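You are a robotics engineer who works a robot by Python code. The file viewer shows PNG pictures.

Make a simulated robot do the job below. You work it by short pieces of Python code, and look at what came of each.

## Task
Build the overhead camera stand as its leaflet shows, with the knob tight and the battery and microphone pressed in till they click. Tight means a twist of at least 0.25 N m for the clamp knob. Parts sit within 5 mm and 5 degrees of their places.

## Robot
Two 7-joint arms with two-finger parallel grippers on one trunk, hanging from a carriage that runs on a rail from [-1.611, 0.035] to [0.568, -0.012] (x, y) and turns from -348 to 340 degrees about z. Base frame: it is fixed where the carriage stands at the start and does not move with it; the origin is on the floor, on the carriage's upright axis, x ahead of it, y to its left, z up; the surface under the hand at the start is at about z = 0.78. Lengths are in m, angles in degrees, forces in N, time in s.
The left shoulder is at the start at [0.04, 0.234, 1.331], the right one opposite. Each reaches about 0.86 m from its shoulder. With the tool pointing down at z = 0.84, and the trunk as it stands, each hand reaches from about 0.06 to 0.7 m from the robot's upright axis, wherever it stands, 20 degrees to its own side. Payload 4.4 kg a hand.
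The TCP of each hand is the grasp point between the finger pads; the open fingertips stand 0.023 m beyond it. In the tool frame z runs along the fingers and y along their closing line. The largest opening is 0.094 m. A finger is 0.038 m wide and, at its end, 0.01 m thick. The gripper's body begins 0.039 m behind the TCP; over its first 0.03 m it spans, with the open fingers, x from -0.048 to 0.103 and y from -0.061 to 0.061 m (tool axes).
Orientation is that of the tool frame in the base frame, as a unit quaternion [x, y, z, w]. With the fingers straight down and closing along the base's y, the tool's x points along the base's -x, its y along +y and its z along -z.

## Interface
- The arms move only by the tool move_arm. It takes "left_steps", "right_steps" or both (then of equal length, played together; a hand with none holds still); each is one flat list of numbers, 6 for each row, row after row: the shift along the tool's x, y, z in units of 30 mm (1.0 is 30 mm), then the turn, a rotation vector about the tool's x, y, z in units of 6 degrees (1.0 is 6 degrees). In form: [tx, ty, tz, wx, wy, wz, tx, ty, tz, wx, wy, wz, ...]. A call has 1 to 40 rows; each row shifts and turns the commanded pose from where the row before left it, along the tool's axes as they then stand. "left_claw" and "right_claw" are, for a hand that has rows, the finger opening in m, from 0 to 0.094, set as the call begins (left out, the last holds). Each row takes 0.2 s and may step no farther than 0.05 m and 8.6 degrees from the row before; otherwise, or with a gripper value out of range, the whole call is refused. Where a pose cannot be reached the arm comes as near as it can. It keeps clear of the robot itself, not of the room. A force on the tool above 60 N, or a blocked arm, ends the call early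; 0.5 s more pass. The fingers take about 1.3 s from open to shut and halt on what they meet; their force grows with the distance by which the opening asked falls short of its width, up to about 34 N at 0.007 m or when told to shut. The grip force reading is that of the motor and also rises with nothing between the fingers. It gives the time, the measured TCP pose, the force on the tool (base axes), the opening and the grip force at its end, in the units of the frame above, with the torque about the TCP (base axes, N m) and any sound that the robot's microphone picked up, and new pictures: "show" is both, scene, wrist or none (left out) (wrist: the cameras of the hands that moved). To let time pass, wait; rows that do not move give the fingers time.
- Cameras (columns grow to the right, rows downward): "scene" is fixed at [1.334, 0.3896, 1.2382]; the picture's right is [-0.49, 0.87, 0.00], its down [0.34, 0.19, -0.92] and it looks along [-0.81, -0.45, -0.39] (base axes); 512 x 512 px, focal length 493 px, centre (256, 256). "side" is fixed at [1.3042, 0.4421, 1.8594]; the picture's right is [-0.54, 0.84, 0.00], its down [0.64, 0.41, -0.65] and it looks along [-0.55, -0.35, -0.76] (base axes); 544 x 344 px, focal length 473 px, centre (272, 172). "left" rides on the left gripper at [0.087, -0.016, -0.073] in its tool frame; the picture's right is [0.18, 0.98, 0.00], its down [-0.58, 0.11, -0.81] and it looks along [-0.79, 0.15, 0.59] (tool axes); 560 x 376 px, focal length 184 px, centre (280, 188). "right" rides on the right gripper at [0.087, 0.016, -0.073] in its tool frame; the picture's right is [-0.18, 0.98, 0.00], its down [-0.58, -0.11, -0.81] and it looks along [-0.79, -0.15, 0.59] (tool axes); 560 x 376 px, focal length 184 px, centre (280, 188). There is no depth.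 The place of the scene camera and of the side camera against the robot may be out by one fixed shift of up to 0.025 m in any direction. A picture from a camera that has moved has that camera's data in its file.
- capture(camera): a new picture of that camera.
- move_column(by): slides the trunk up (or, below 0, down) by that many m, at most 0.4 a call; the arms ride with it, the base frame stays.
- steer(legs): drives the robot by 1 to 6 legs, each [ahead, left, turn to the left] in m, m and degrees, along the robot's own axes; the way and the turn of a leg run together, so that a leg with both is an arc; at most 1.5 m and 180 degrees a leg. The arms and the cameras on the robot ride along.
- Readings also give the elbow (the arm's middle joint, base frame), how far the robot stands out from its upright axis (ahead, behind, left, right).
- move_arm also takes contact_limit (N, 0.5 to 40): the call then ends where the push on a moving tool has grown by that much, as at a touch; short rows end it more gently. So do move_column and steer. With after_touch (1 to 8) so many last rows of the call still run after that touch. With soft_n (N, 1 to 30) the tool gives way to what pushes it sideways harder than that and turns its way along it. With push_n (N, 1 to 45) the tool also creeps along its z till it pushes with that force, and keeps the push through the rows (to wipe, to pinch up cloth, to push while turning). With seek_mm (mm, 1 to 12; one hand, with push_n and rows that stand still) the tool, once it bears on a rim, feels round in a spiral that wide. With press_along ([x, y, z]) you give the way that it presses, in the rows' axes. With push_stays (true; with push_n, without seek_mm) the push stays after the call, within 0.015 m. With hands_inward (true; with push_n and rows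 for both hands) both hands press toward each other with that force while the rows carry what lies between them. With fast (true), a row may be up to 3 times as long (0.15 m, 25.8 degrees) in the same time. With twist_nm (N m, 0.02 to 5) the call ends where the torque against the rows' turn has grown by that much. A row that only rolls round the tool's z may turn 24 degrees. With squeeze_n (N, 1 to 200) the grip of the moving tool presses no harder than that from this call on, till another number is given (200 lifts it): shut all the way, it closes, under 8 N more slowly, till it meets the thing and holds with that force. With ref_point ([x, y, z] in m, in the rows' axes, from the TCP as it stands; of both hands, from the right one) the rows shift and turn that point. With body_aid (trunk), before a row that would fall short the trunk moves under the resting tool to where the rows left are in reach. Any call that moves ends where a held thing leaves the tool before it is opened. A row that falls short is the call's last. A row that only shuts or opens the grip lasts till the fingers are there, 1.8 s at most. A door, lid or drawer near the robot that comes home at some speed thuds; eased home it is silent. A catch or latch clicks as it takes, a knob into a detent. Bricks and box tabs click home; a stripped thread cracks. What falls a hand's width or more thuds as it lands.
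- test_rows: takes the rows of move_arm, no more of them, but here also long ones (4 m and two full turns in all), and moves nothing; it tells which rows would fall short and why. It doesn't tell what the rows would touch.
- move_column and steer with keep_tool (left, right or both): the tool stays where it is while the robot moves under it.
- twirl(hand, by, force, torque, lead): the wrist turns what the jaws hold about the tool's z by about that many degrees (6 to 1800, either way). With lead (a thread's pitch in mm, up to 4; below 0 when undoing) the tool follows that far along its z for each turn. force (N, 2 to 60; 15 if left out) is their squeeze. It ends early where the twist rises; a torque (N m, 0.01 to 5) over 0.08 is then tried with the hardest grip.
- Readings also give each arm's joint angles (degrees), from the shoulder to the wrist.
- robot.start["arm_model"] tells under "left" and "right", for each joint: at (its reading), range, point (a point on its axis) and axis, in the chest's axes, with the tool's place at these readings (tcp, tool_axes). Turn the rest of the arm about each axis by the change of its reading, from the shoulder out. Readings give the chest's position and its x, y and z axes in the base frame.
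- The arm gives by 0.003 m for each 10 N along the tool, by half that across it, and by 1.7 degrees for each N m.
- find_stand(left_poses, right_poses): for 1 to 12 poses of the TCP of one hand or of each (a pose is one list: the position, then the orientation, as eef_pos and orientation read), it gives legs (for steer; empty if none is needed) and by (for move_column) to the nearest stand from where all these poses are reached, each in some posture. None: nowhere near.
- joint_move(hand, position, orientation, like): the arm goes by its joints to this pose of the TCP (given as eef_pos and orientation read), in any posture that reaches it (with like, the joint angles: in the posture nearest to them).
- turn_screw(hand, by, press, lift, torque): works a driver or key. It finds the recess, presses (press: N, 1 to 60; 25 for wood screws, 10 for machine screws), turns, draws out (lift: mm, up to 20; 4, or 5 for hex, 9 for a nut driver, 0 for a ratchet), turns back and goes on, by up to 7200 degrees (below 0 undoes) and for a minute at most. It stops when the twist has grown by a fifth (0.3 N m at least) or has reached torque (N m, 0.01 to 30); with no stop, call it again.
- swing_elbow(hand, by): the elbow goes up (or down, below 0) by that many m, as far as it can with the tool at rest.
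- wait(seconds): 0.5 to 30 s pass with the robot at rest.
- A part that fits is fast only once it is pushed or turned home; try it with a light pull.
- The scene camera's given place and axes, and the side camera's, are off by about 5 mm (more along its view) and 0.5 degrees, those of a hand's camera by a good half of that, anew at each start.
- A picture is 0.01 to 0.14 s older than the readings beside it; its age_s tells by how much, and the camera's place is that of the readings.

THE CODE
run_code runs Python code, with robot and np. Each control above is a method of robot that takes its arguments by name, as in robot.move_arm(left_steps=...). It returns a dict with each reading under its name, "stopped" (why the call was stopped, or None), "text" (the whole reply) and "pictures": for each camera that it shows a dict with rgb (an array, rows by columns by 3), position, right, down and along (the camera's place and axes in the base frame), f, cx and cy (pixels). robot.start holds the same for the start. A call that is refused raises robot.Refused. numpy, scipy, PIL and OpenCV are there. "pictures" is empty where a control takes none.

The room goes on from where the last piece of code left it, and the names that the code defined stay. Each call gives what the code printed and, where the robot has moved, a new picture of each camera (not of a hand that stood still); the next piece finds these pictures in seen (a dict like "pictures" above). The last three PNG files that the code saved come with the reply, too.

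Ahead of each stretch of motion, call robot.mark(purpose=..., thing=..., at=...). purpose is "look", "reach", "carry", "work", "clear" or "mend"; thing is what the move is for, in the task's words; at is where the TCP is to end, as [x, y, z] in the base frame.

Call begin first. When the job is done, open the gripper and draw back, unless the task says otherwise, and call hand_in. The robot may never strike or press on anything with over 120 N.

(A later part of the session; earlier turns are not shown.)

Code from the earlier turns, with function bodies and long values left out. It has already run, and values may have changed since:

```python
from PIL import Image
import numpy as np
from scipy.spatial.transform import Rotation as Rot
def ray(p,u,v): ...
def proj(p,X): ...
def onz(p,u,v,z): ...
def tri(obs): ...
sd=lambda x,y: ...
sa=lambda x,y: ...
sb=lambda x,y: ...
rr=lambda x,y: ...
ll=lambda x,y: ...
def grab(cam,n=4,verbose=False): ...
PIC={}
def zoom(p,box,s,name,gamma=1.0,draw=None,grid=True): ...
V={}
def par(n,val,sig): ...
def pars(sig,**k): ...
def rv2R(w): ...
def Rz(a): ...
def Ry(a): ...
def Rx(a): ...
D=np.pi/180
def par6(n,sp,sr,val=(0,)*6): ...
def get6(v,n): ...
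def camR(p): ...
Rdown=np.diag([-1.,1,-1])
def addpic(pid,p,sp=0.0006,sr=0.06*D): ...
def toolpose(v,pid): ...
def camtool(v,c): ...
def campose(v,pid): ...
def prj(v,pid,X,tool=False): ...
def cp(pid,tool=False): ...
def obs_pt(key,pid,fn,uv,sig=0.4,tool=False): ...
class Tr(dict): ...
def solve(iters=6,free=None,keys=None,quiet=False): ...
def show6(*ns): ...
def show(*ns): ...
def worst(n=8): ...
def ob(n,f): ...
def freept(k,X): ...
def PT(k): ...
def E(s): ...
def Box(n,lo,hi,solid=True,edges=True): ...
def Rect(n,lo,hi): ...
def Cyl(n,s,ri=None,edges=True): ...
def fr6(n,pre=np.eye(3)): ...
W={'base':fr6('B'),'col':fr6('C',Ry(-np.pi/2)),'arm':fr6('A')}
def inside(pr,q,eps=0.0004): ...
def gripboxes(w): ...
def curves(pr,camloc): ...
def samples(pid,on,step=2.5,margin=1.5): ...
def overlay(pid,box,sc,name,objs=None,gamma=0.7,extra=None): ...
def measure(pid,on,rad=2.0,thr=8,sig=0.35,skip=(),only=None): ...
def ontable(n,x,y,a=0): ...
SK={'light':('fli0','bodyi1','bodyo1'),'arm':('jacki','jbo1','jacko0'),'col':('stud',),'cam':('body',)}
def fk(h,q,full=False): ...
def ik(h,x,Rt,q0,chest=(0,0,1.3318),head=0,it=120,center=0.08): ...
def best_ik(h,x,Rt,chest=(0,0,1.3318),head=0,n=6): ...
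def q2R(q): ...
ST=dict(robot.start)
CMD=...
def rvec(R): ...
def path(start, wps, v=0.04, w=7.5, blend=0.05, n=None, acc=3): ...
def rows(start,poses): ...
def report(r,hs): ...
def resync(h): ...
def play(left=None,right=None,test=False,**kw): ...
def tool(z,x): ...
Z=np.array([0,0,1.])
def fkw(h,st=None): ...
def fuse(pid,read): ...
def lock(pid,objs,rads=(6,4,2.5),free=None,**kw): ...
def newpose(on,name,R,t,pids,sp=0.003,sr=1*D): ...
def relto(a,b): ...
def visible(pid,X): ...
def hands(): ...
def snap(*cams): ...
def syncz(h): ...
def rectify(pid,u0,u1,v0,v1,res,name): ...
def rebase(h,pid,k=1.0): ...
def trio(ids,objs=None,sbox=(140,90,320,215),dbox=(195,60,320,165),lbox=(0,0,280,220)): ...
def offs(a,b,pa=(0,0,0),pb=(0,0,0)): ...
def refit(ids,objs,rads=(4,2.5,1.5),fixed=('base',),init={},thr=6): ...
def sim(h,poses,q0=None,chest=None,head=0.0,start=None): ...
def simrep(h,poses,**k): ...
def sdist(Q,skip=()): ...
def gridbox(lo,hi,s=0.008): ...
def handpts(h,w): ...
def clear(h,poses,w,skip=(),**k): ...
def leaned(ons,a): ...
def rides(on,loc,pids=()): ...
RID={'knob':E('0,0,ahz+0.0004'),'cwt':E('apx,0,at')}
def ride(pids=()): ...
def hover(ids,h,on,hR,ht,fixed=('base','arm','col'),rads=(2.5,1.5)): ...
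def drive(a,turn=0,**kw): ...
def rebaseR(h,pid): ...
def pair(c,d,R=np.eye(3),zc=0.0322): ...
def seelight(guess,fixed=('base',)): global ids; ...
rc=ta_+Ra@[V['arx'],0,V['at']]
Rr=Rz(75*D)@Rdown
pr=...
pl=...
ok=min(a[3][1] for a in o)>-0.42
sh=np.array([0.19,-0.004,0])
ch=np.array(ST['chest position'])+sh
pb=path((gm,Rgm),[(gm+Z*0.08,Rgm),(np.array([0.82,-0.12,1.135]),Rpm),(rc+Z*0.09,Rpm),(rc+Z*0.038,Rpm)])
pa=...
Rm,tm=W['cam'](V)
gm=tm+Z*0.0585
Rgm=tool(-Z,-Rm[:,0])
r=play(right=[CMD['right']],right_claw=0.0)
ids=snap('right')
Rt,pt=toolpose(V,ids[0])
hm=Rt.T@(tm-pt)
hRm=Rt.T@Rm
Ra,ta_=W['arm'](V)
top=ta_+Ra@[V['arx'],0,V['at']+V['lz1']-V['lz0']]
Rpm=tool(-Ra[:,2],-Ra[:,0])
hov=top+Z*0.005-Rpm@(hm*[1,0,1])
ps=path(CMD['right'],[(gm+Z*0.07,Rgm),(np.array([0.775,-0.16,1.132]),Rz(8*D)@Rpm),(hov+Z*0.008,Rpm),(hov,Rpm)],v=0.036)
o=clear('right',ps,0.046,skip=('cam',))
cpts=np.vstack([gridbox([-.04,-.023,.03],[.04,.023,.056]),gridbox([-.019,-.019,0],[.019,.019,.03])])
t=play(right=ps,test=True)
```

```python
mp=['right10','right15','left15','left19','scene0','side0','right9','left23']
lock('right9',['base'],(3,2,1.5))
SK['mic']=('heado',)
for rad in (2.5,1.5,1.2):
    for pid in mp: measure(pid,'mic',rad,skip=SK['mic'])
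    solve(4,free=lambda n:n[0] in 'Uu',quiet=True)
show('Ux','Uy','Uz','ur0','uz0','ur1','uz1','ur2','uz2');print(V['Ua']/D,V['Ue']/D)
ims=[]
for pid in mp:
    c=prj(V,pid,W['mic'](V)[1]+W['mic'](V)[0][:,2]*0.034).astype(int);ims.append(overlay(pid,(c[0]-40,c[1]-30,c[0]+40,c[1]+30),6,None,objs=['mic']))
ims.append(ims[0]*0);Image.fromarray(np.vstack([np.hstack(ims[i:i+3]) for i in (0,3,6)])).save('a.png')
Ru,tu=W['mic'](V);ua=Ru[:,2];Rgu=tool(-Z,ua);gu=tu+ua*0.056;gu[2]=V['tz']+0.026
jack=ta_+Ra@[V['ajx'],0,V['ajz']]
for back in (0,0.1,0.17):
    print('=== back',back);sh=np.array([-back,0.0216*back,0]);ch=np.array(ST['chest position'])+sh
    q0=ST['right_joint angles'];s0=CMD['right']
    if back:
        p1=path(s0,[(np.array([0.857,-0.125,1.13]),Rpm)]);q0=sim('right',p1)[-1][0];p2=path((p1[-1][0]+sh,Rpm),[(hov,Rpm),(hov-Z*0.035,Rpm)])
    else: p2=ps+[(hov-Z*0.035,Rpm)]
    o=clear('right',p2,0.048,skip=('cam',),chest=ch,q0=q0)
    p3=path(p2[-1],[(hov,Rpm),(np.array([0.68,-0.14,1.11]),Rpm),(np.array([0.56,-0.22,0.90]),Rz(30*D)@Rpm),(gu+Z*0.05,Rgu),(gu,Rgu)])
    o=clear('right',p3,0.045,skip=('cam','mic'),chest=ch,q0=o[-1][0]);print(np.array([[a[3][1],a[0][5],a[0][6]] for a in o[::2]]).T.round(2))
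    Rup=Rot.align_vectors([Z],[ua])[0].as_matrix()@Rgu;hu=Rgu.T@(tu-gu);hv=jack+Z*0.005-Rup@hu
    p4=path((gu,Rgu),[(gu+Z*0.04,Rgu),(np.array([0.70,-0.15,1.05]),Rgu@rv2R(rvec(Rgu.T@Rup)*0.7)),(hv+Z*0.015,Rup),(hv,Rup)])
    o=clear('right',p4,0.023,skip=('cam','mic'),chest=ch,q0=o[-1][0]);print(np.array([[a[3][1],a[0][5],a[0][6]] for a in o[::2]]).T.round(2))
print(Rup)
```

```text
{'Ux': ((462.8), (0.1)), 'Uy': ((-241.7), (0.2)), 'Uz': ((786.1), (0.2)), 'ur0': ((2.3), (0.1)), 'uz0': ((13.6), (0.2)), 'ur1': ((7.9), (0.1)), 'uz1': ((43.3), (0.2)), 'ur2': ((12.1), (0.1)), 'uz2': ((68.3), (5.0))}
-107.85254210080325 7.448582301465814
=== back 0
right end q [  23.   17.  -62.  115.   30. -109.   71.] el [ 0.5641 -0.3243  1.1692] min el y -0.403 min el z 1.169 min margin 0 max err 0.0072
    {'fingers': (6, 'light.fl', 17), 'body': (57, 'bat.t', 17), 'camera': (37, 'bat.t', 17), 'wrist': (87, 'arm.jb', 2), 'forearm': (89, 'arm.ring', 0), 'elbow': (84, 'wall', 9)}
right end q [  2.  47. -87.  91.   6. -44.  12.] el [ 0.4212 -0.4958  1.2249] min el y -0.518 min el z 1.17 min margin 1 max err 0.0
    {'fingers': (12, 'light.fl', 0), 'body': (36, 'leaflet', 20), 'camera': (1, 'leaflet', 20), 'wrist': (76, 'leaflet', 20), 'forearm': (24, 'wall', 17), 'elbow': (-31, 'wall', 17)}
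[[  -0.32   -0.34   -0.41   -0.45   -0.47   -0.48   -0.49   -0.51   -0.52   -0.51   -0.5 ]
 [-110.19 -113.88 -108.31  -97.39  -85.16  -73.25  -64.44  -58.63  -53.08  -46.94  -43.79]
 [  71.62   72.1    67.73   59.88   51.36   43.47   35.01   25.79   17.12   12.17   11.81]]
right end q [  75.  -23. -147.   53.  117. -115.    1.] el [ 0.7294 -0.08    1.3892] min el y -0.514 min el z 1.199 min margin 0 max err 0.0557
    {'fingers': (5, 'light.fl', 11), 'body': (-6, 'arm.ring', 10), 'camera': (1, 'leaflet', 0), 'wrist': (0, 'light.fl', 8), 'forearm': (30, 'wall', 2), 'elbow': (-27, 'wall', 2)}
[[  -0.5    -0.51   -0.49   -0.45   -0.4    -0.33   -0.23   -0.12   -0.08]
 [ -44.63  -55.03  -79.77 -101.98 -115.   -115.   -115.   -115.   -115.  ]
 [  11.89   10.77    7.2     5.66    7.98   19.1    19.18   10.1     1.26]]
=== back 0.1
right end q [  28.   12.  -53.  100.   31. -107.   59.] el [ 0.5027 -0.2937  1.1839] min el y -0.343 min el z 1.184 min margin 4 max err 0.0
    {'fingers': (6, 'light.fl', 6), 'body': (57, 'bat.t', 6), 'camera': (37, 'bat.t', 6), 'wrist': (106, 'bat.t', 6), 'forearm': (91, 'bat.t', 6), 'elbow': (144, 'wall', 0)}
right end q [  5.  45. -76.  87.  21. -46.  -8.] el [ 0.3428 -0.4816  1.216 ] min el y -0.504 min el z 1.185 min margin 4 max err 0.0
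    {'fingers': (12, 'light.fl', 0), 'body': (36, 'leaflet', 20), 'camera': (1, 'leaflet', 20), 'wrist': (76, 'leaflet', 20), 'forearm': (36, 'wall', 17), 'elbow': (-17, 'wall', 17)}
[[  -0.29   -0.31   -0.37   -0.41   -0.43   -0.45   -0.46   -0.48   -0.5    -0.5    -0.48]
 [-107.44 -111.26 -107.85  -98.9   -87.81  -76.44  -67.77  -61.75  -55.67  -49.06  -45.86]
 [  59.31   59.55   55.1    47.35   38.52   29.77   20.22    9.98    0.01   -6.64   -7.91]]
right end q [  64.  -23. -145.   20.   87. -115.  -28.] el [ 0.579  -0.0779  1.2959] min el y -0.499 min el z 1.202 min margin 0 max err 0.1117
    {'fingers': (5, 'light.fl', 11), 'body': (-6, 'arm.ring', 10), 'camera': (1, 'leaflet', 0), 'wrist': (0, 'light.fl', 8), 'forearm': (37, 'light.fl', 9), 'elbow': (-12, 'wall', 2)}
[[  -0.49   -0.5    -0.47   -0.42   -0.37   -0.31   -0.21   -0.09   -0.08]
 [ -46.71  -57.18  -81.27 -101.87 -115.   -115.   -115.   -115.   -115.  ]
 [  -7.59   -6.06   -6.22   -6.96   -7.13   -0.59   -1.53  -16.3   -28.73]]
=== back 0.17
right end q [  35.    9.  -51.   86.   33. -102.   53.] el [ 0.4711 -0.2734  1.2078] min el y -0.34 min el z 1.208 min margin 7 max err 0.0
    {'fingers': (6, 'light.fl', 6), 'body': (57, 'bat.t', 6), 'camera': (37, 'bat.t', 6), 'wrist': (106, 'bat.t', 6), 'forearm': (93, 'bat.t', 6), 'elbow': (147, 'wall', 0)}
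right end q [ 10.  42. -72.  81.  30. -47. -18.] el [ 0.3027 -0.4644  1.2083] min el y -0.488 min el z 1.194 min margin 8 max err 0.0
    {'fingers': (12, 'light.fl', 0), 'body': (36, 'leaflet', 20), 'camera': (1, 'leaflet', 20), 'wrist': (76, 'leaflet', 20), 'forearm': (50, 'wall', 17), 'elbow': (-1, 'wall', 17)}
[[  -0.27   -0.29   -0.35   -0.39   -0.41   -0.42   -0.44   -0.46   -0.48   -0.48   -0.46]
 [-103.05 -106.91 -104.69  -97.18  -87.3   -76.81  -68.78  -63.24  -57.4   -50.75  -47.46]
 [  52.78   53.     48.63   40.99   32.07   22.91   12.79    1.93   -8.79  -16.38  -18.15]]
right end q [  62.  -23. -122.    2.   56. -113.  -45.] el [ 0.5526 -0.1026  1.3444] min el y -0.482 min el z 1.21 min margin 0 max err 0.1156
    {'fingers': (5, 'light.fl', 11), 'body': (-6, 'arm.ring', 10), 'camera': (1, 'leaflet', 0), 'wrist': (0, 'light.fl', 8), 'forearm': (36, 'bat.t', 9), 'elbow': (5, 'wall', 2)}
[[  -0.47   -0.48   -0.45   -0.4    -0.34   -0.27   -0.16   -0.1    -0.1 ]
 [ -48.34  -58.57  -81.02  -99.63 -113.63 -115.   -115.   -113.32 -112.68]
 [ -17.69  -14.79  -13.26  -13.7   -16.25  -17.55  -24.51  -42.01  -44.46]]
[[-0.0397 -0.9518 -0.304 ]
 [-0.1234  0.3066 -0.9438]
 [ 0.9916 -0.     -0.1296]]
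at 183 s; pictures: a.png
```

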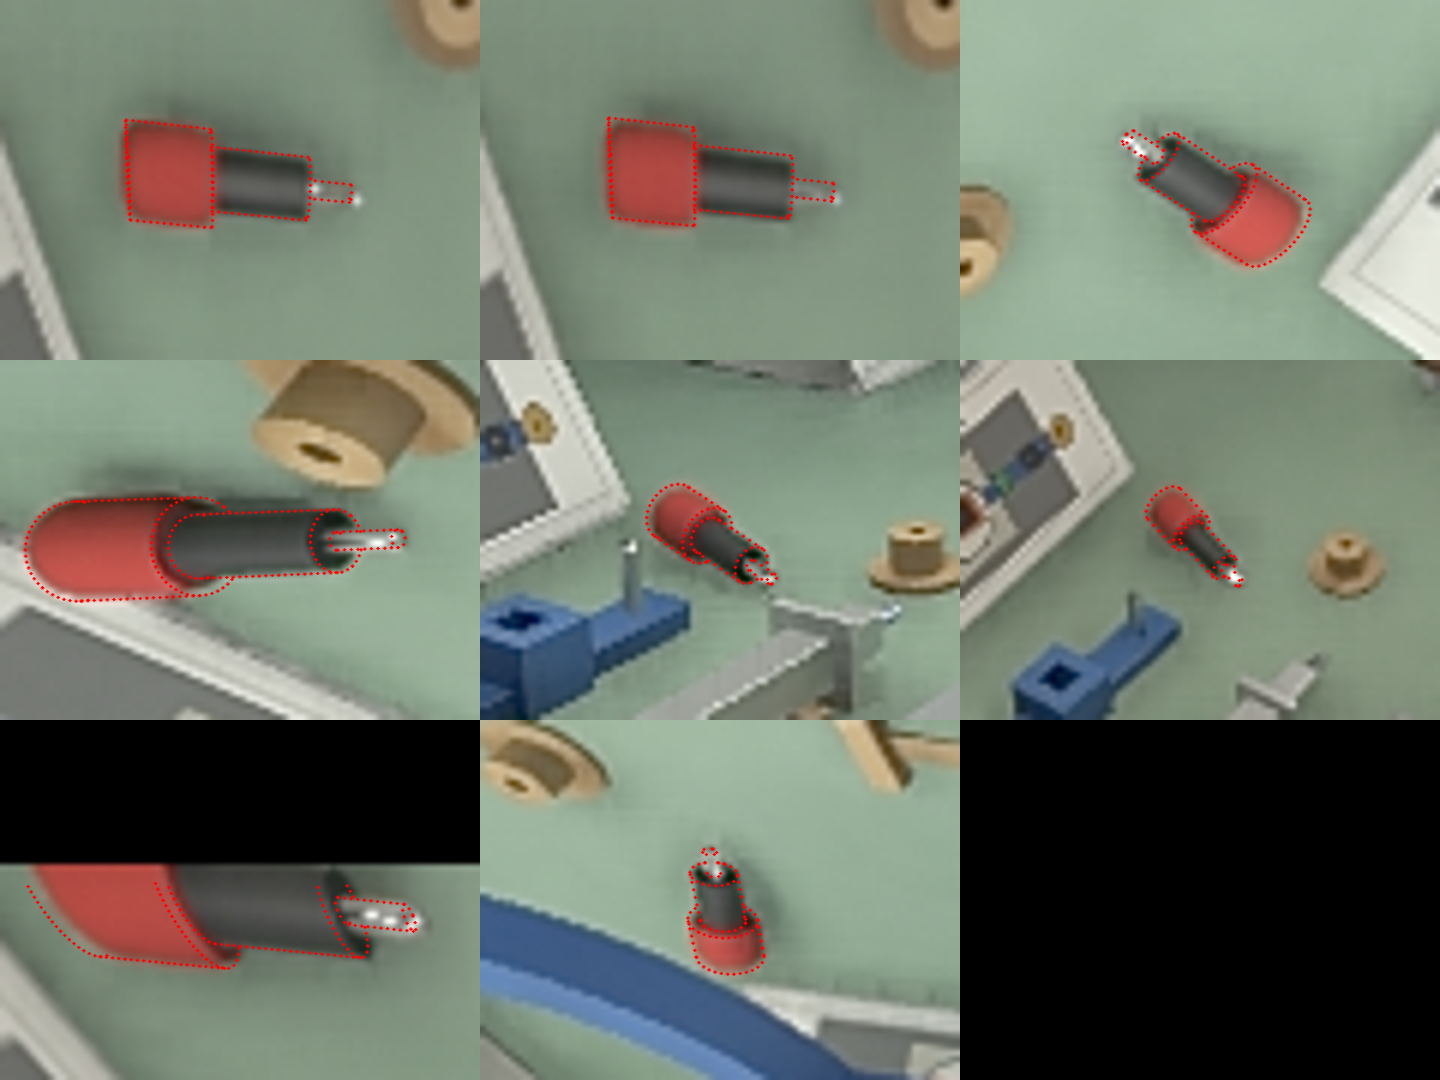

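```python
def swing(h,q,dz,chest):
    q=np.array(q,float);p0,R0,pts,axs=fk(h,q,True);z0=pts[3][2]
    for k in range(200):
        p,R,pts,axs=fk(h,q,True);J=np.vstack([np.cross(axs,p-pts).T,axs.T]);n=np.linalg.svd(J)[2][-1]
        g=sum(np.cross(axs[i],pts[3]-pts[i])[2]*n[i] for i in range(3))
        if (pts[3][2]-z0)/dz>=1 or abs(g)<0.003: break
        q=ik(h,p0+chest,R0,q+np.sign(g*dz)*n*1.0,chest,it=3,center=0)[0]
    return q
def prof(o,k=2): print(np.array([[a[3][1]*100,a[0][4],a[0][5],a[0][6]] for a in o[::k]]).T.round(0).astype(int))
def micplan(sign,tilt,az,ch,q0,start,sw=0):
    uh=ua*[1,1,0];uh/=np.linalg.norm(uh);Rg_=tool(-Z*np.cos(tilt*D)-uh*np.sin(tilt*D),sign*uh);hc=tu+ua*0.053
    low=max((Rg_@[sx,0,0.023])[2]*-1 for sx in(-.019,.019));g_=hc-Rg_[:,2]*((V['tz']+0.003+low-hc[2])/-Rg_[2,2])
    p3=path(start,[(hov,Rpm),(np.array([0.685,-0.14,1.11]),Rpm),(np.array([0.60,-0.21,0.90]),Rpm@rv2R(rvec(Rpm.T@Rg_)*0.5)),(g_+Z*0.04,Rg_),(g_,Rg_)])
    if sw:
        k=int(np.argmin([np.linalg.norm(p-[0.60,-0.21,0.90]) for p,R in p3]));q0=swing('right',sim('right',p3[:k+1],q0=q0,chest=ch)[-1][0],sw,ch);p3=p3[k:]
    o=clear('right',p3,0.045,skip=('cam','mic'),chest=ch,q0=q0);prof(o)
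    Ru_=Rot.align_vectors([Z],[ua])[0].as_matrix()@Rg_;Ru_=Rz(az*D-np.arctan2(Ru_[1,2],Ru_[0,2]))@Ru_;hu=Rg_.T@(tu-g_);hv=jack+Z*0.005-Ru_@hu
    p4=path((g_,Rg_),[(g_+Z*0.04,Rg_),(np.array([0.62,-0.2,0.92]),Rg_@rv2R(rvec(Rg_.T@Ru_)*0.35)),(hv+[0,-0.07,0.015],Rg_@rv2R(rvec(Rg_.T@Ru_)*0.95)),(hv+Z*0.012,Ru_),(hv,Ru_)])
    o=clear('right',p4,0.023,skip=('cam','mic'),chest=ch,q0=o[-1][0]);prof(o);print('turn',np.linalg.norm(rvec(Rg_.T@Ru_))/D)
back=0.22;sh=np.array([-back,0.0216*back,0]);ch=np.array(ST['chest position'])+sh
p1=path(CMD['right'],[(np.array([0.90,-0.125,1.13]),Rpm)]);q0=sim('right',p1)[-1][0];p2=path((p1[-1][0]+sh,Rpm),[(hov,Rpm),(hov-Z*0.035,Rpm)])
o=clear('right',p2,0.048,skip=('cam',),chest=ch,q0=q0)
for sign,tilt,az,sw in [(1,-7,75,0),(1,-7,75,-0.05),(-1,0,75,0),(-1,15,75,0),(-1,15,75,-0.05)]:
    print('====',sign,tilt,az,sw);micplan(sign,tilt,az,ch,o[-1][0],p2[-1],sw)
```

```text
right end q [ 41.   6. -50.  75.  34. -98.  47.] el [ 0.4488 -0.2543  1.2302] min el y -0.324 min el z 1.23 min margin 10 max err 0.0
    {'fingers': (6, 'light.fl', 6), 'body': (57, 'bat.t', 6), 'camera': (37, 'bat.t', 6), 'wrist': (106, 'bat.t', 6), 'forearm': (96, 'bat.t', 6), 'elbow': (163, 'wall', 0)}
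==== 1 -7 75 0
right end q [ 16.  36. -71.  75.  32. -57. -21.] el [ 0.2868 -0.4355  1.1977] min el y -0.454 min el z 1.198 min margin 12 max err 0.0
    {'fingers': (12, 'light.fl', 0), 'body': (36, 'arm.ring', 7), 'camera': (6, 'leaflet', 18), 'wrist': (72, 'light.fl', 9), 'forearm': (83, 'wall', 15), 'elbow': (33, 'wall', 15)}
[[ -26  -28  -33  -36  -37  -38  -41  -44  -45  -44]
 [  34   36   39   39   38   38   37   35   32   32]
 [ -99 -103 -101  -94  -85  -76  -71  -66  -60  -57]
 [  48   48   43   32   19    7   -3  -12  -19  -21]]
right end q [ 170.  -23.  -27.    2.  101. -111. -172.] el [ 0.221  -0.0779  1.8405] min el y -0.455 min el z 1.2 min margin 0 max err 1.1006
    {'fingers': (27, 'leaflet', 0), 'body': (24, 'light.fl', 28), 'camera': (10, 'leaflet', 0), 'wrist': (86, 'light.fl', 28), 'forearm': (81, 'wall', 2), 'elbow': (32, 'wall', 2)}
[[ -44  -45  -43  -39  -35  -28  -28  -29  -29  -29  -26   -8   -7   -7   -8]
 [  32   36   50   61   70   76   80   86   91   97  102   99   87   94  101]
 [ -58  -64  -72  -80  -87  -91  -97 -102 -105 -104 -102 -115 -108  -95 -111]
 [ -21  -19  -20  -20  -20  -23  -23  -11    2   15   26  -41 -172 -172 -172]]
turn 177.8562858049133
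==== 1 -7 75 -0.05
right end q [ -1.  25. -35.  75.  17. -65. -43.] el [ 0.2079 -0.3813  1.1552] min el y -0.393 min el z 1.147 min margin 29 max err 0.0
    {'fingers': (23, 'leaflet', 8), 'body': (47, 'leaflet', 8), 'camera': (6, 'leaflet', 8), 'wrist': (78, 'arm.ring', 0), 'forearm': (86, 'leaflet2', 6), 'elbow': (69, 'leaflet2', 6)}
[[-30 -33 -37 -39 -38]
 [ 14  16  18  18  17]
 [-86 -81 -77 -70 -65]
 [-13 -24 -34 -42 -43]]
right end q [ 170.   41.    0.    2.  132.  -78. -172.] el [ 0.2078 -0.4834  1.785 ] min el y -0.597 min el z 1.154 min margin 0 max err 1.5112
    {'fingers': (27, 'leaflet', 0), 'body': (24, 'light.fl', 28), 'camera': (10, 'leaflet', 0), 'wrist': (86, 'light.fl', 28), 'forearm': (-38, 'wall', 25), 'elbow': (-110, 'wall', 25)}
[[ -38  -39  -36  -33  -30  -26  -26  -27  -27  -27  -27  -34  -58  -47  -48]
 [  17   20   28   33   37   41   44   50   55   61   66   66   84   34  132]
 [ -67  -75  -86  -94  -99  -98  -98 -103 -106 -106 -102  -64  -62    0  -78]
 [ -43  -41  -38  -33  -29  -27  -23  -12    1   14   26  -46 -172 -172 -172]]
turn 177.8562858049133
==== -1 0 75 0
right end q [ -7.  17. -17.  75.  16. -63. 120.] el [ 0.1731 -0.3404  1.1408] min el y -0.355 min el z 1.141 min margin 12 max err 0.0
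    {'fingers': (12, 'light.fl', 0), 'body': (29, 'leaflet', 21), 'camera': (43, 'arm.hub', 8), 'wrist': (78, 'leaflet', 21), 'forearm': (94, 'leaflet', 21), 'elbow': (85, 'leaflet2', 17)}
[[ -26  -28  -33  -35  -35  -34  -34  -35  -35  -35  -34]
 [  34   36   38   35   30   26   23   21   19   17   16]
 [ -99 -103 -101  -97  -90  -83  -78  -76  -74  -71  -65]
 [  48   48   45   54   64   74   85   97  109  119  120]]
right end q [ 81. -14. 147.  58. -59. -89. 172.] el [ 0.5491 -0.1637  1.4208] min el y -0.348 min el z 1.137 min margin 0 max err 0.2376
    {'fingers': (27, 'leaflet', 0), 'body': (33, 'leaflet', 0), 'camera': (22, 'arm.ring', 28), 'wrist': (82, 'leaflet', 0), 'forearm': (97, 'leaflet', 0), 'elbow': (89, 'leaflet2', 1)}
[[ -34  -35  -32  -29  -27  -26  -25  -26  -25  -22  -19  -20  -20  -17  -16]
 [  16   17   20   23   25   27   30   33   26   -2  -38  -65  -67  -61  -59]
 [ -65  -74  -86  -95 -100 -101 -103 -105 -108 -113 -112 -102  -97  -91  -89]
 [ 120  123  130  137  145  152  162  172  172  172  172  172  172  172  172]]
turn 177.8562858049133
==== -1 15 75 0
right end q [-10.  18. -10.  75.  34. -58. 104.] el [ 0.1581 -0.3493  1.1444] min el y -0.363 min el z 1.144 min margin 12 max err 0.0
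    {'fingers': (12, 'light.fl', 0), 'body': (14, 'leaflet', 21), 'camera': (44, 'bat.t', 0), 'wrist': (39, 'leaflet', 21), 'forearm': (63, 'leaflet', 21), 'elbow': (80, 'leaflet2', 17)}
[[ -26  -28  -33  -35  -35  -34  -35  -36  -36  -36  -35]
 [  34   36   38   37   35   33   32   32   33   33   34]
 [ -99 -103 -101  -96  -89  -81  -75  -72  -69  -65  -59]
 [  48   48   45   53   62   70   79   89   99  107  105]]
right end q [ 89. -17. 147.  67. -66. -78. 172.] el [ 0.552  -0.1434  1.469 ] min el y -0.356 min el z 1.136 min margin 0 max err 0.2488
    {'fingers': (28, 'leaflet', 0), 'body': (17, 'leaflet', 0), 'camera': (46, 'light.fl', 28), 'wrist': (42, 'leaflet', 0), 'forearm': (66, 'leaflet', 0), 'elbow': (84, 'leaflet2', 1)}
[[ -35  -36  -33  -31  -28  -27  -26  -22  -17  -14  -14  -18  -18  -15  -14]
 [  34   33   33   33   34   34   36   25   -2  -30  -54  -74  -72  -67  -66]
 [ -59  -67  -77  -86  -91  -95  -99 -106 -111 -110 -101  -88  -85  -80  -78]
 [ 105  112  123  134  145  156  168  172  172  172  172  172  172  172  172]]
turn 177.85628580491334
==== -1 15 75 -0.05
right end q [ -7.  -4.  24.  75.  15. -69.  78.] el [ 0.1708 -0.2223  1.1267] min el y -0.239 min el z 1.126 min margin 18 max err 0.0
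    {'fingers': (24, 'leaflet', 10), 'body': (14, 'leaflet', 10), 'camera': (66, 'col.collar', 0), 'wrist': (39, 'leaflet', 10), 'forearm': (77, 'leaflet', 10), 'elbow': (181, 'leaflet2', 2)}
[[-24 -24 -23 -22 -22 -22]
 [  9   9  11  13  15  15]
 [-85 -82 -80 -78 -73 -69]
 [ 53  61  69  76  79  78]]
right end q [ 89. -17. 147.  67. -66. -78. 172.] el [ 0.552  -0.1434  1.469 ] min el y -0.221 min el z 1.127 min margin 0 max err 0.2488
    {'fingers': (28, 'leaflet', 0), 'body': (17, 'leaflet', 0), 'camera': (46, 'light.fl', 28), 'wrist': (42, 'leaflet', 0), 'forearm': (80, 'leaflet', 0), 'elbow': (122, 'cwt.w', 13)}
[[ -22  -21  -19  -18  -18  -18  -18  -17  -16  -14  -14  -18  -18  -15  -14]
 [  15   13    7    3    0   -1   -2   -2   -8  -31  -55  -74  -72  -67  -66]
 [ -70  -78  -87  -94  -98 -100 -104 -109 -111 -109 -101  -88  -85  -80  -78]
 [  78   84   97  110  124  138  151  164  172  172  172  172  172  172  172]]
turn 177.85628580491334
at 183 s; pictures: none, as the robot has not moved
```

```python
def upright_path(g_,Rg_,ua,hu,az,sense,hover=0.005):
    R1=Rot.align_vectors([Z],[ua])[0];w1=R1.as_rotvec();Ru_=R1.as_matrix()@Rg_;ya=az*D-np.arctan2(Ru_[1,2],Ru_[0,2]);ya=(ya*sense)%(2*np.pi)*sense
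    O=lambda a,b:Rz(ya*a)@rv2R(w1*b)@Rg_
    Ru_=O(1,1);hv=jack+Z*hover-Ru_@hu
    return [(g_+Z*0.035+[0.003,0.01,0],Rg_),(np.array([0.56,-0.22,0.91]),O(0.3,0.12)),(np.array([0.68,-0.19,1.02]),O(0.65,0.5)),(hv+[0,-0.075,0.02],O(0.97,0.95)),(hv+Z*0.012,Ru_),(hv,Ru_)]
def micplan(sign,tilt,az,ch,q0,start):
    uh=ua*[1,1,0];uh/=np.linalg.norm(uh);Rg_=tool(-Z*np.cos(tilt*D)-uh*np.sin(tilt*D),sign*uh);hc=tu+ua*0.055
    low=max((Rg_@[sx,0,0.023])[2]*-1 for sx in(-.019,.019));g_=hc-Rg_[:,2]*((V['tz']+0.003+low-hc[2])/-Rg_[2,2])
    p3=path(start,[(hov,Rpm),(np.array([0.685,-0.14,1.11]),Rpm),(np.array([0.60,-0.21,0.90]),Rpm@rv2R(rvec(Rpm.T@Rg_)*0.5)),(g_+Z*0.04,Rg_),(g_,Rg_)])
    o=clear('right',p3,0.045,skip=('cam','mic'),chest=ch,q0=q0)
    p4=path((g_,Rg_),upright_path(g_,Rg_,ua,Rg_.T@(tu-g_),az,-sign));p4+=[(p4[-1][0]-Z*0.019,p4[-1][1])]
    o=clear('right',p4,0.024,skip=('cam','mic'),chest=ch,q0=o[-1][0]);prof(o);print(len(p3),len(p4))
qq=sim('right',p2,chest=ch,q0=q0)[-1][0]
for sign,tilt,az in [(1,-7,75),(-1,0,75),(-1,0,85),(-1,8,85)]:
    print('====',sign,tilt,az);micplan(sign,tilt,az,ch,qq,p2[-1])
```

```text
==== 1 -7 75
right end q [ 16.  37. -71.  75.  32. -56. -21.] el [ 0.2861 -0.4366  1.1982] min el y -0.455 min el z 1.198 min margin 12 max err 0.0
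    {'fingers': (12, 'light.fl', 0), 'body': (36, 'arm.ring', 7), 'camera': (5, 'leaflet', 18), 'wrist': (72, 'light.fl', 9), 'forearm': (81, 'wall', 15), 'elbow': (32, 'wall', 15)}
right end q [ 29.  -3.   1.  51.  89. -74.  80.] el [ 0.4006 -0.2161  1.1915] min el y -0.448 min el z 1.187 min margin 11 max err 0.0
    {'fingers': (22, 'arm.jack', 32), 'body': (17, 'arm.ring', 32), 'camera': (9, 'leaflet', 0), 'wrist': (79, 'light.fl', 32), 'forearm': (88, 'wall', 1), 'elbow': (39, 'wall', 2)}
[[ -44  -45  -43  -41  -38  -36  -34  -32  -31  -30  -30  -30  -29  -28  -25  -22  -22]
 [  32   33   36   39   42   47   53   58   62   66   73   79   84   88   89   88   89]
 [ -58  -65  -73  -80  -85  -91  -97 -101 -104 -104 -104 -101  -96  -89  -79  -73  -74]
 [ -21  -16   -6    4   13   21   27   33   40   48   56   65   75   84   89   86   80]]
19 33
==== -1 0 75
right end q [ -7.  18. -16.  75.  16. -63. 120.] el [ 0.1726 -0.3415  1.1411] min el y -0.356 min el z 1.141 min margin 12 max err 0.0
    {'fingers': (12, 'light.fl', 0), 'body': (28, 'leaflet', 21), 'camera': (43, 'arm.hub', 8), 'wrist': (77, 'leaflet', 21), 'forearm': (93, 'leaflet', 21), 'elbow': (84, 'leaflet2', 17)}
right end q [  66.   21. -117.   56.   38.   45.   36.] el [ 0.5136 -0.3424  1.3432] min el y -0.463 min el z 1.142 min margin 30 max err 0.0
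    {'fingers': (22, 'arm.jack', 33), 'body': (26, 'light.fl', 33), 'camera': (20, 'arm.ring', 33), 'wrist': (81, 'leaflet', 0), 'forearm': (76, 'wall', 24), 'elbow': (24, 'wall', 24)}
[[-34 -35 -35 -36 -36 -37 -38 -39 -41 -42 -44 -45 -46 -45 -42 -37 -35]
 [ 16  15  14  13  13  12  10   8   8   9  14  24  39  47  40  39  38]
 [-65 -71 -74 -77 -78 -78 -74 -68 -61 -53 -42 -27  -8  15  33  40  43]
 [120 120 112 103  93  85  77  70  61  52  44  34  24  26  34  36  36]]
22 34
==== -1 0 85
right end q [ -7.  18. -16.  75.  16. -63. 120.] el [ 0.1726 -0.3415  1.1411] min el y -0.356 min el z 1.141 min margin 12 max err 0.0
    {'fingers': (12, 'light.fl', 0), 'body': (28, 'leaflet', 21), 'camera': (43, 'arm.hub', 8), 'wrist': (77, 'leaflet', 21), 'forearm': (93, 'leaflet', 21), 'elbow': (84, 'leaflet2', 17)}
right end q [  70.   13. -134.   45.   45.   61.   40.] el [ 0.5311 -0.2981  1.3572] min el y -0.467 min el z 1.142 min margin 12 max err 0.0
    {'fingers': (22, 'arm.jack', 34), 'body': (27, 'light.fl', 34), 'camera': (32, 'arm.ring', 34), 'wrist': (81, 'leaflet', 0), 'forearm': (72, 'wall', 24), 'elbow': (20, 'wall', 24)}
[[-34 -35 -36 -36 -36 -37 -38 -40 -41 -42 -44 -46 -47 -43 -40 -36 -31 -30]
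 [ 16  15  14  14  14  13  11  10  11  12  18  31  55  61  50  46  45  45]
 [-65 -71 -74 -76 -78 -77 -73 -67 -60 -52 -42 -27  -7  23  42  54  58  61]
 [120 120 112 103  93  84  76  68  59  49  39  27  11  22  33  38  39  40]]
22 35
==== -1 8 85
right end q [ -9.  18. -13.  75.  26. -60. 112.] el [ 0.1632 -0.3466  1.1432] min el y -0.361 min el z 1.143 min margin 12 max err 0.0
    {'fingers': (12, 'light.fl', 0), 'body': (19, 'leaflet', 21), 'camera': (44, 'bat.t', 0), 'wrist': (57, 'leaflet', 21), 'forearm': (76, 'leaflet', 21), 'elbow': (81, 'leaflet2', 17)}
right end q [ 44.  16. -52.  51. 123. -58. -96.] el [ 0.4561 -0.3189  1.2497] min el y -0.454 min el z 1.144 min margin 37 max err 0.0
    {'fingers': (21, 'arm.jack', 34), 'body': (24, 'leaflet', 0), 'camera': (43, 'arm.ring', 34), 'wrist': (61, 'leaflet', 0), 'forearm': (80, 'leaflet', 0), 'elbow': (33, 'wall', 25)}
[[-35 -35 -36 -36 -36 -37 -38 -39 -40 -41 -43 -44 -45 -45 -42 -37 -33 -32]
 [ 25  24  23  23  23  22  20  19  19  21  26  40  64  99 115 121 122 123]
 [-61 -67 -71 -75 -78 -78 -75 -71 -66 -60 -51 -40 -28 -28 -42 -53 -56 -58]
 [113 113 106  97  88  79  70  61  52  41  30  15  -8 -47 -73 -86 -91 -96]]
22 35
at 183 s; pictures: none, as the robot has not moved
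```

```python
robot.mark(purpose='carry',thing='camera',at=(hov-Z*0.035).tolist())
p1=path(CMD['right'],[(CMD['right'][0]+[0.002,0.003,0.05],Rgm),(np.array([0.895,-0.095,1.133]),Rpm)],v=0.038)
o=clear('right',p1,0.048,skip=('cam',))
for f in (0.25,0.5,0.75,1.0,1.1):
    c_=np.array(ST['chest position'])+sh*f;pp=p1[-1][0]+sh*f
    clear('right',[(pp,Rpm)],0.048,skip=('cam',),chest=c_,q0=o[-1][0]);print('   part',sdist((cpts@hRm.T+hm)@Rpm.T+pp,('cam',))[0].min().round(3))
t=play(right=p1,test=True);assert 'every row' in t['text']
r=play(right=p1);assert not r['stopped']
r=drive(-0.22);assert not r['stopped']
ids=snap('right','left','scene','side')
p,R=PIC[ids[0]]['read'];newpose('cam','M7_',R@hRm,p+R@hm,ids)
for pid in ids[:2]: lock(pid,['base'],(3,2,1.5))
refit(ids,['arm','col','light'],rads=(4,2.5,1.5));RID.pop('light');ride(ids);offs('light','arm',pb=(V['arx'],0,V['at']));offs('arm','base')
rebaseR('right',ids[0]);rebaseR('left',ids[1]);print(CMD['right'][0]-p)
Ra,ta_=W['arm'](V);Rlg,tlg=W['light'](V);top=tlg+Rlg[:,2]*V['lz1'];Rpm=tool(-Ra[:,2],-Ra[:,0]);hov=top+Z*0.005-Rpm@(hm*[1,0,1])
ps=path(CMD['right'],[(hov+Z*0.008,Rpm),(hov,Rpm)],v=0.025)
r=play(right=ps)
ids=snap('right','left','scene','side')
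hover(ids,'right','cam',hRm,hm,fixed=('base','arm','col','light'))
d=offs('cam','light',pb=(0,0,V['lz1']))
overlay(ids[0],(150,0,420,230),5,'a.png');overlay(ids[1],(200,100,460,260),5,'b.png');overlay(ids[2],(165,115,275,215),10,'c.png');
```

```text
right end q [  39.   14.  -46.   88.   38. -106.   48.] el [ 0.6593 -0.3115  1.2297] min el y -0.33 min el z 1.19 min margin 9 max err 0.0
    {'fingers': (63, 'base.plate', 0), 'body': (81, 'arm.jb', 5), 'camera': (56, 'arm.ring', 5), 'wrist': (86, 'arm.jb', 2), 'forearm': (89, 'arm.ring', 0), 'elbow': (157, 'wall', 5)}
right end q [  39.   14.  -46.   88.   38. -106.   48.] el [ 0.6043 -0.3103  1.2297] min el y -0.31 min el z 1.23 min margin 9 max err 0.0
    {'fingers': (72, 'arm.jack', 0), 'body': (116, 'arm.jack', 0), 'camera': (129, 'arm.jack', 0), 'wrist': (191, 'arm.jack', 0), 'forearm': (189, 'light.fl', 0), 'elbow': (177, 'wall', 0)}
   part 0.06
right end q [  39.   14.  -46.   88.   38. -106.   48.] el [ 0.5493 -0.3091  1.2297] min el y -0.309 min el z 1.23 min margin 9 max err 0.0
    {'fingers': (48, 'arm.jack', 0), 'body': (107, 'arm.jack', 0), 'camera': (109, 'bat.t', 0), 'wrist': (180, 'arm.jack', 0), 'forearm': (177, 'bat.t', 0), 'elbow': (178, 'wall', 0)}
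   part 0.032
right end q [  39.   14.  -46.   88.   38. -106.   48.] el [ 0.4943 -0.3079  1.2297] min el y -0.308 min el z 1.23 min margin 9 max err 0.0
    {'fingers': (48, 'arm.jack', 0), 'body': (107, 'arm.jack', 0), 'camera': (84, 'bat.t', 0), 'wrist': (171, 'bat.t', 0), 'forearm': (159, 'bat.t', 0), 'elbow': (179, 'wall', 0)}
   part 0.015
right end q [  39.   14.  -46.   88.   38. -106.   48.] el [ 0.4393 -0.3067  1.2297] min el y -0.307 min el z 1.23 min margin 9 max err 0.0
    {'fingers': (51, 'light.fl', 0), 'body': (75, 'bat.t', 0), 'camera': (82, 'bat.t', 0), 'wrist': (146, 'bat.t', 0), 'forearm': (147, 'bat.t', 0), 'elbow': (180, 'wall', 0)}
   part 0.015
right end q [  39.   14.  -46.   88.   38. -106.   48.] el [ 0.4173 -0.3062  1.2297] min el y -0.306 min el z 1.23 min margin 9 max err 0.0
    {'fingers': (31, 'bat.t', 0), 'body': (64, 'bat.t', 0), 'camera': (82, 'bat.t', 0), 'wrist': (139, 'bat.t', 0), 'forearm': (144, 'bat.t', 0), 'elbow': (181, 'wall', 0)}
   part 0.015
12 rows: every row is in reach
t 186.0 stopped None chest [0.3695, -0.0075, 1.5018] {"right joints allow a turn about the tool's z of": [140.0, -240.0], 'stops so far': 1}
right [ 0.8946 -0.0962  1.1344] err mm [-0.4 -1.2  1.4] deg [-0.18 -0.13 -0.45] F [0.7, 0.2, -0.5] T [0.02, 0.0, -0.02] w 0.0476 gf 34.2 q [39.5, 15.3, -47.2, 88.9, 38.7, -105.7, 49.2] el [0.6604, -0.3206, 1.232]
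[ 0.371  -0.0099  0.1   ] [ 0.1505 -0.0051  0.4   ]
t 187.9 stopped None chest [0.1509, -0.0032, 1.5019] {'stops so far': 1}
left [0.5597 0.1359 1.0992] err mm [ 1.6 -0.5 -0.2] deg [ 0.07  0.08 -0.25] F [-0.5, -0.5, -0.7] T [0.01, -0.02, -0.01] w 0.0942 gf 0.1 q [32.8, 39.0, -59.2, 111.2, 56.8, -79.3, -31.8] el [0.3671, 0.4499, 1.2516]
right [ 0.6746 -0.0911  1.1326] err mm [-0.3 -3.6 -0.4] deg [-0.18 -0.13 -0.63] F [0.0, -0.3, -2.0] T [0.0, -0.03, 0.03] w 0.0476 gf 33.9 q [39.4, 15.3, -47.2, 89.0, 38.6, -105.7, 49.2] el [0.4442, -0.3103, 1.2321]
right35 cam-derived tcp - cmd [ 0.2 -0.8  1. ] [-0.21 -0.17 -0.46]
left35 cam-derived tcp - cmd [ 2.3 -1.5 -0.1] [-0.03  0.05 -0.14]
light - arm mm [ -1.37  -0.17 -27.52] tilt a [ 0.47 -0.02] tilt b [ 0.48 -0.61] yaws [-1.63 -1.52]
arm - base mm [  1.83   0.06 241.15] tilt a [ 0.48 -0.61] tilt b [ 0. -0.] yaws [-1.52 -1.19]
[-0.0001  0.0014  0.0002]
t 190.0 stopped None chest [0.1505, -0.0032, 1.5019] {"right joints allow a turn about the tool's z of": [150.0, -240.0], 'stops so far': 1}
right [ 0.6889 -0.0324  1.1236] err mm [-0.2  1.8  1.4] deg [-0.26  0.09  0.15] F [-1.0, 0.0, -2.5] T [-0.03, 0.03, 0.02] w 0.0476 gf 33.5 q [42.1, 7.6, -49.3, 79.4, 36.5, -102.9, 49.1] el [0.4595, -0.2629, 1.2388]
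right36 cam-derived tcp - cmd [0.  1.  2.2] [-0.37  0.04  0.09]
left36 cam-derived tcp - cmd [-0.5  0.1 -0.1] [-0.09 -0.08  0.04]
in tool [-0.0007 -0.0004  0.059 ] was [-0.0006  0.0001  0.0588] tcp-cmd [-0.0008  0.0006  0.0005]
cam - light mm [-0.76 -0.05  5.25] tilt a [ 0.87 -0.24] tilt b [ 0.47 -0.02] yaws [-1.26 -1.63]
at 190 s; pictures: scene, right, left, side, a.png, b.png, c.png
```

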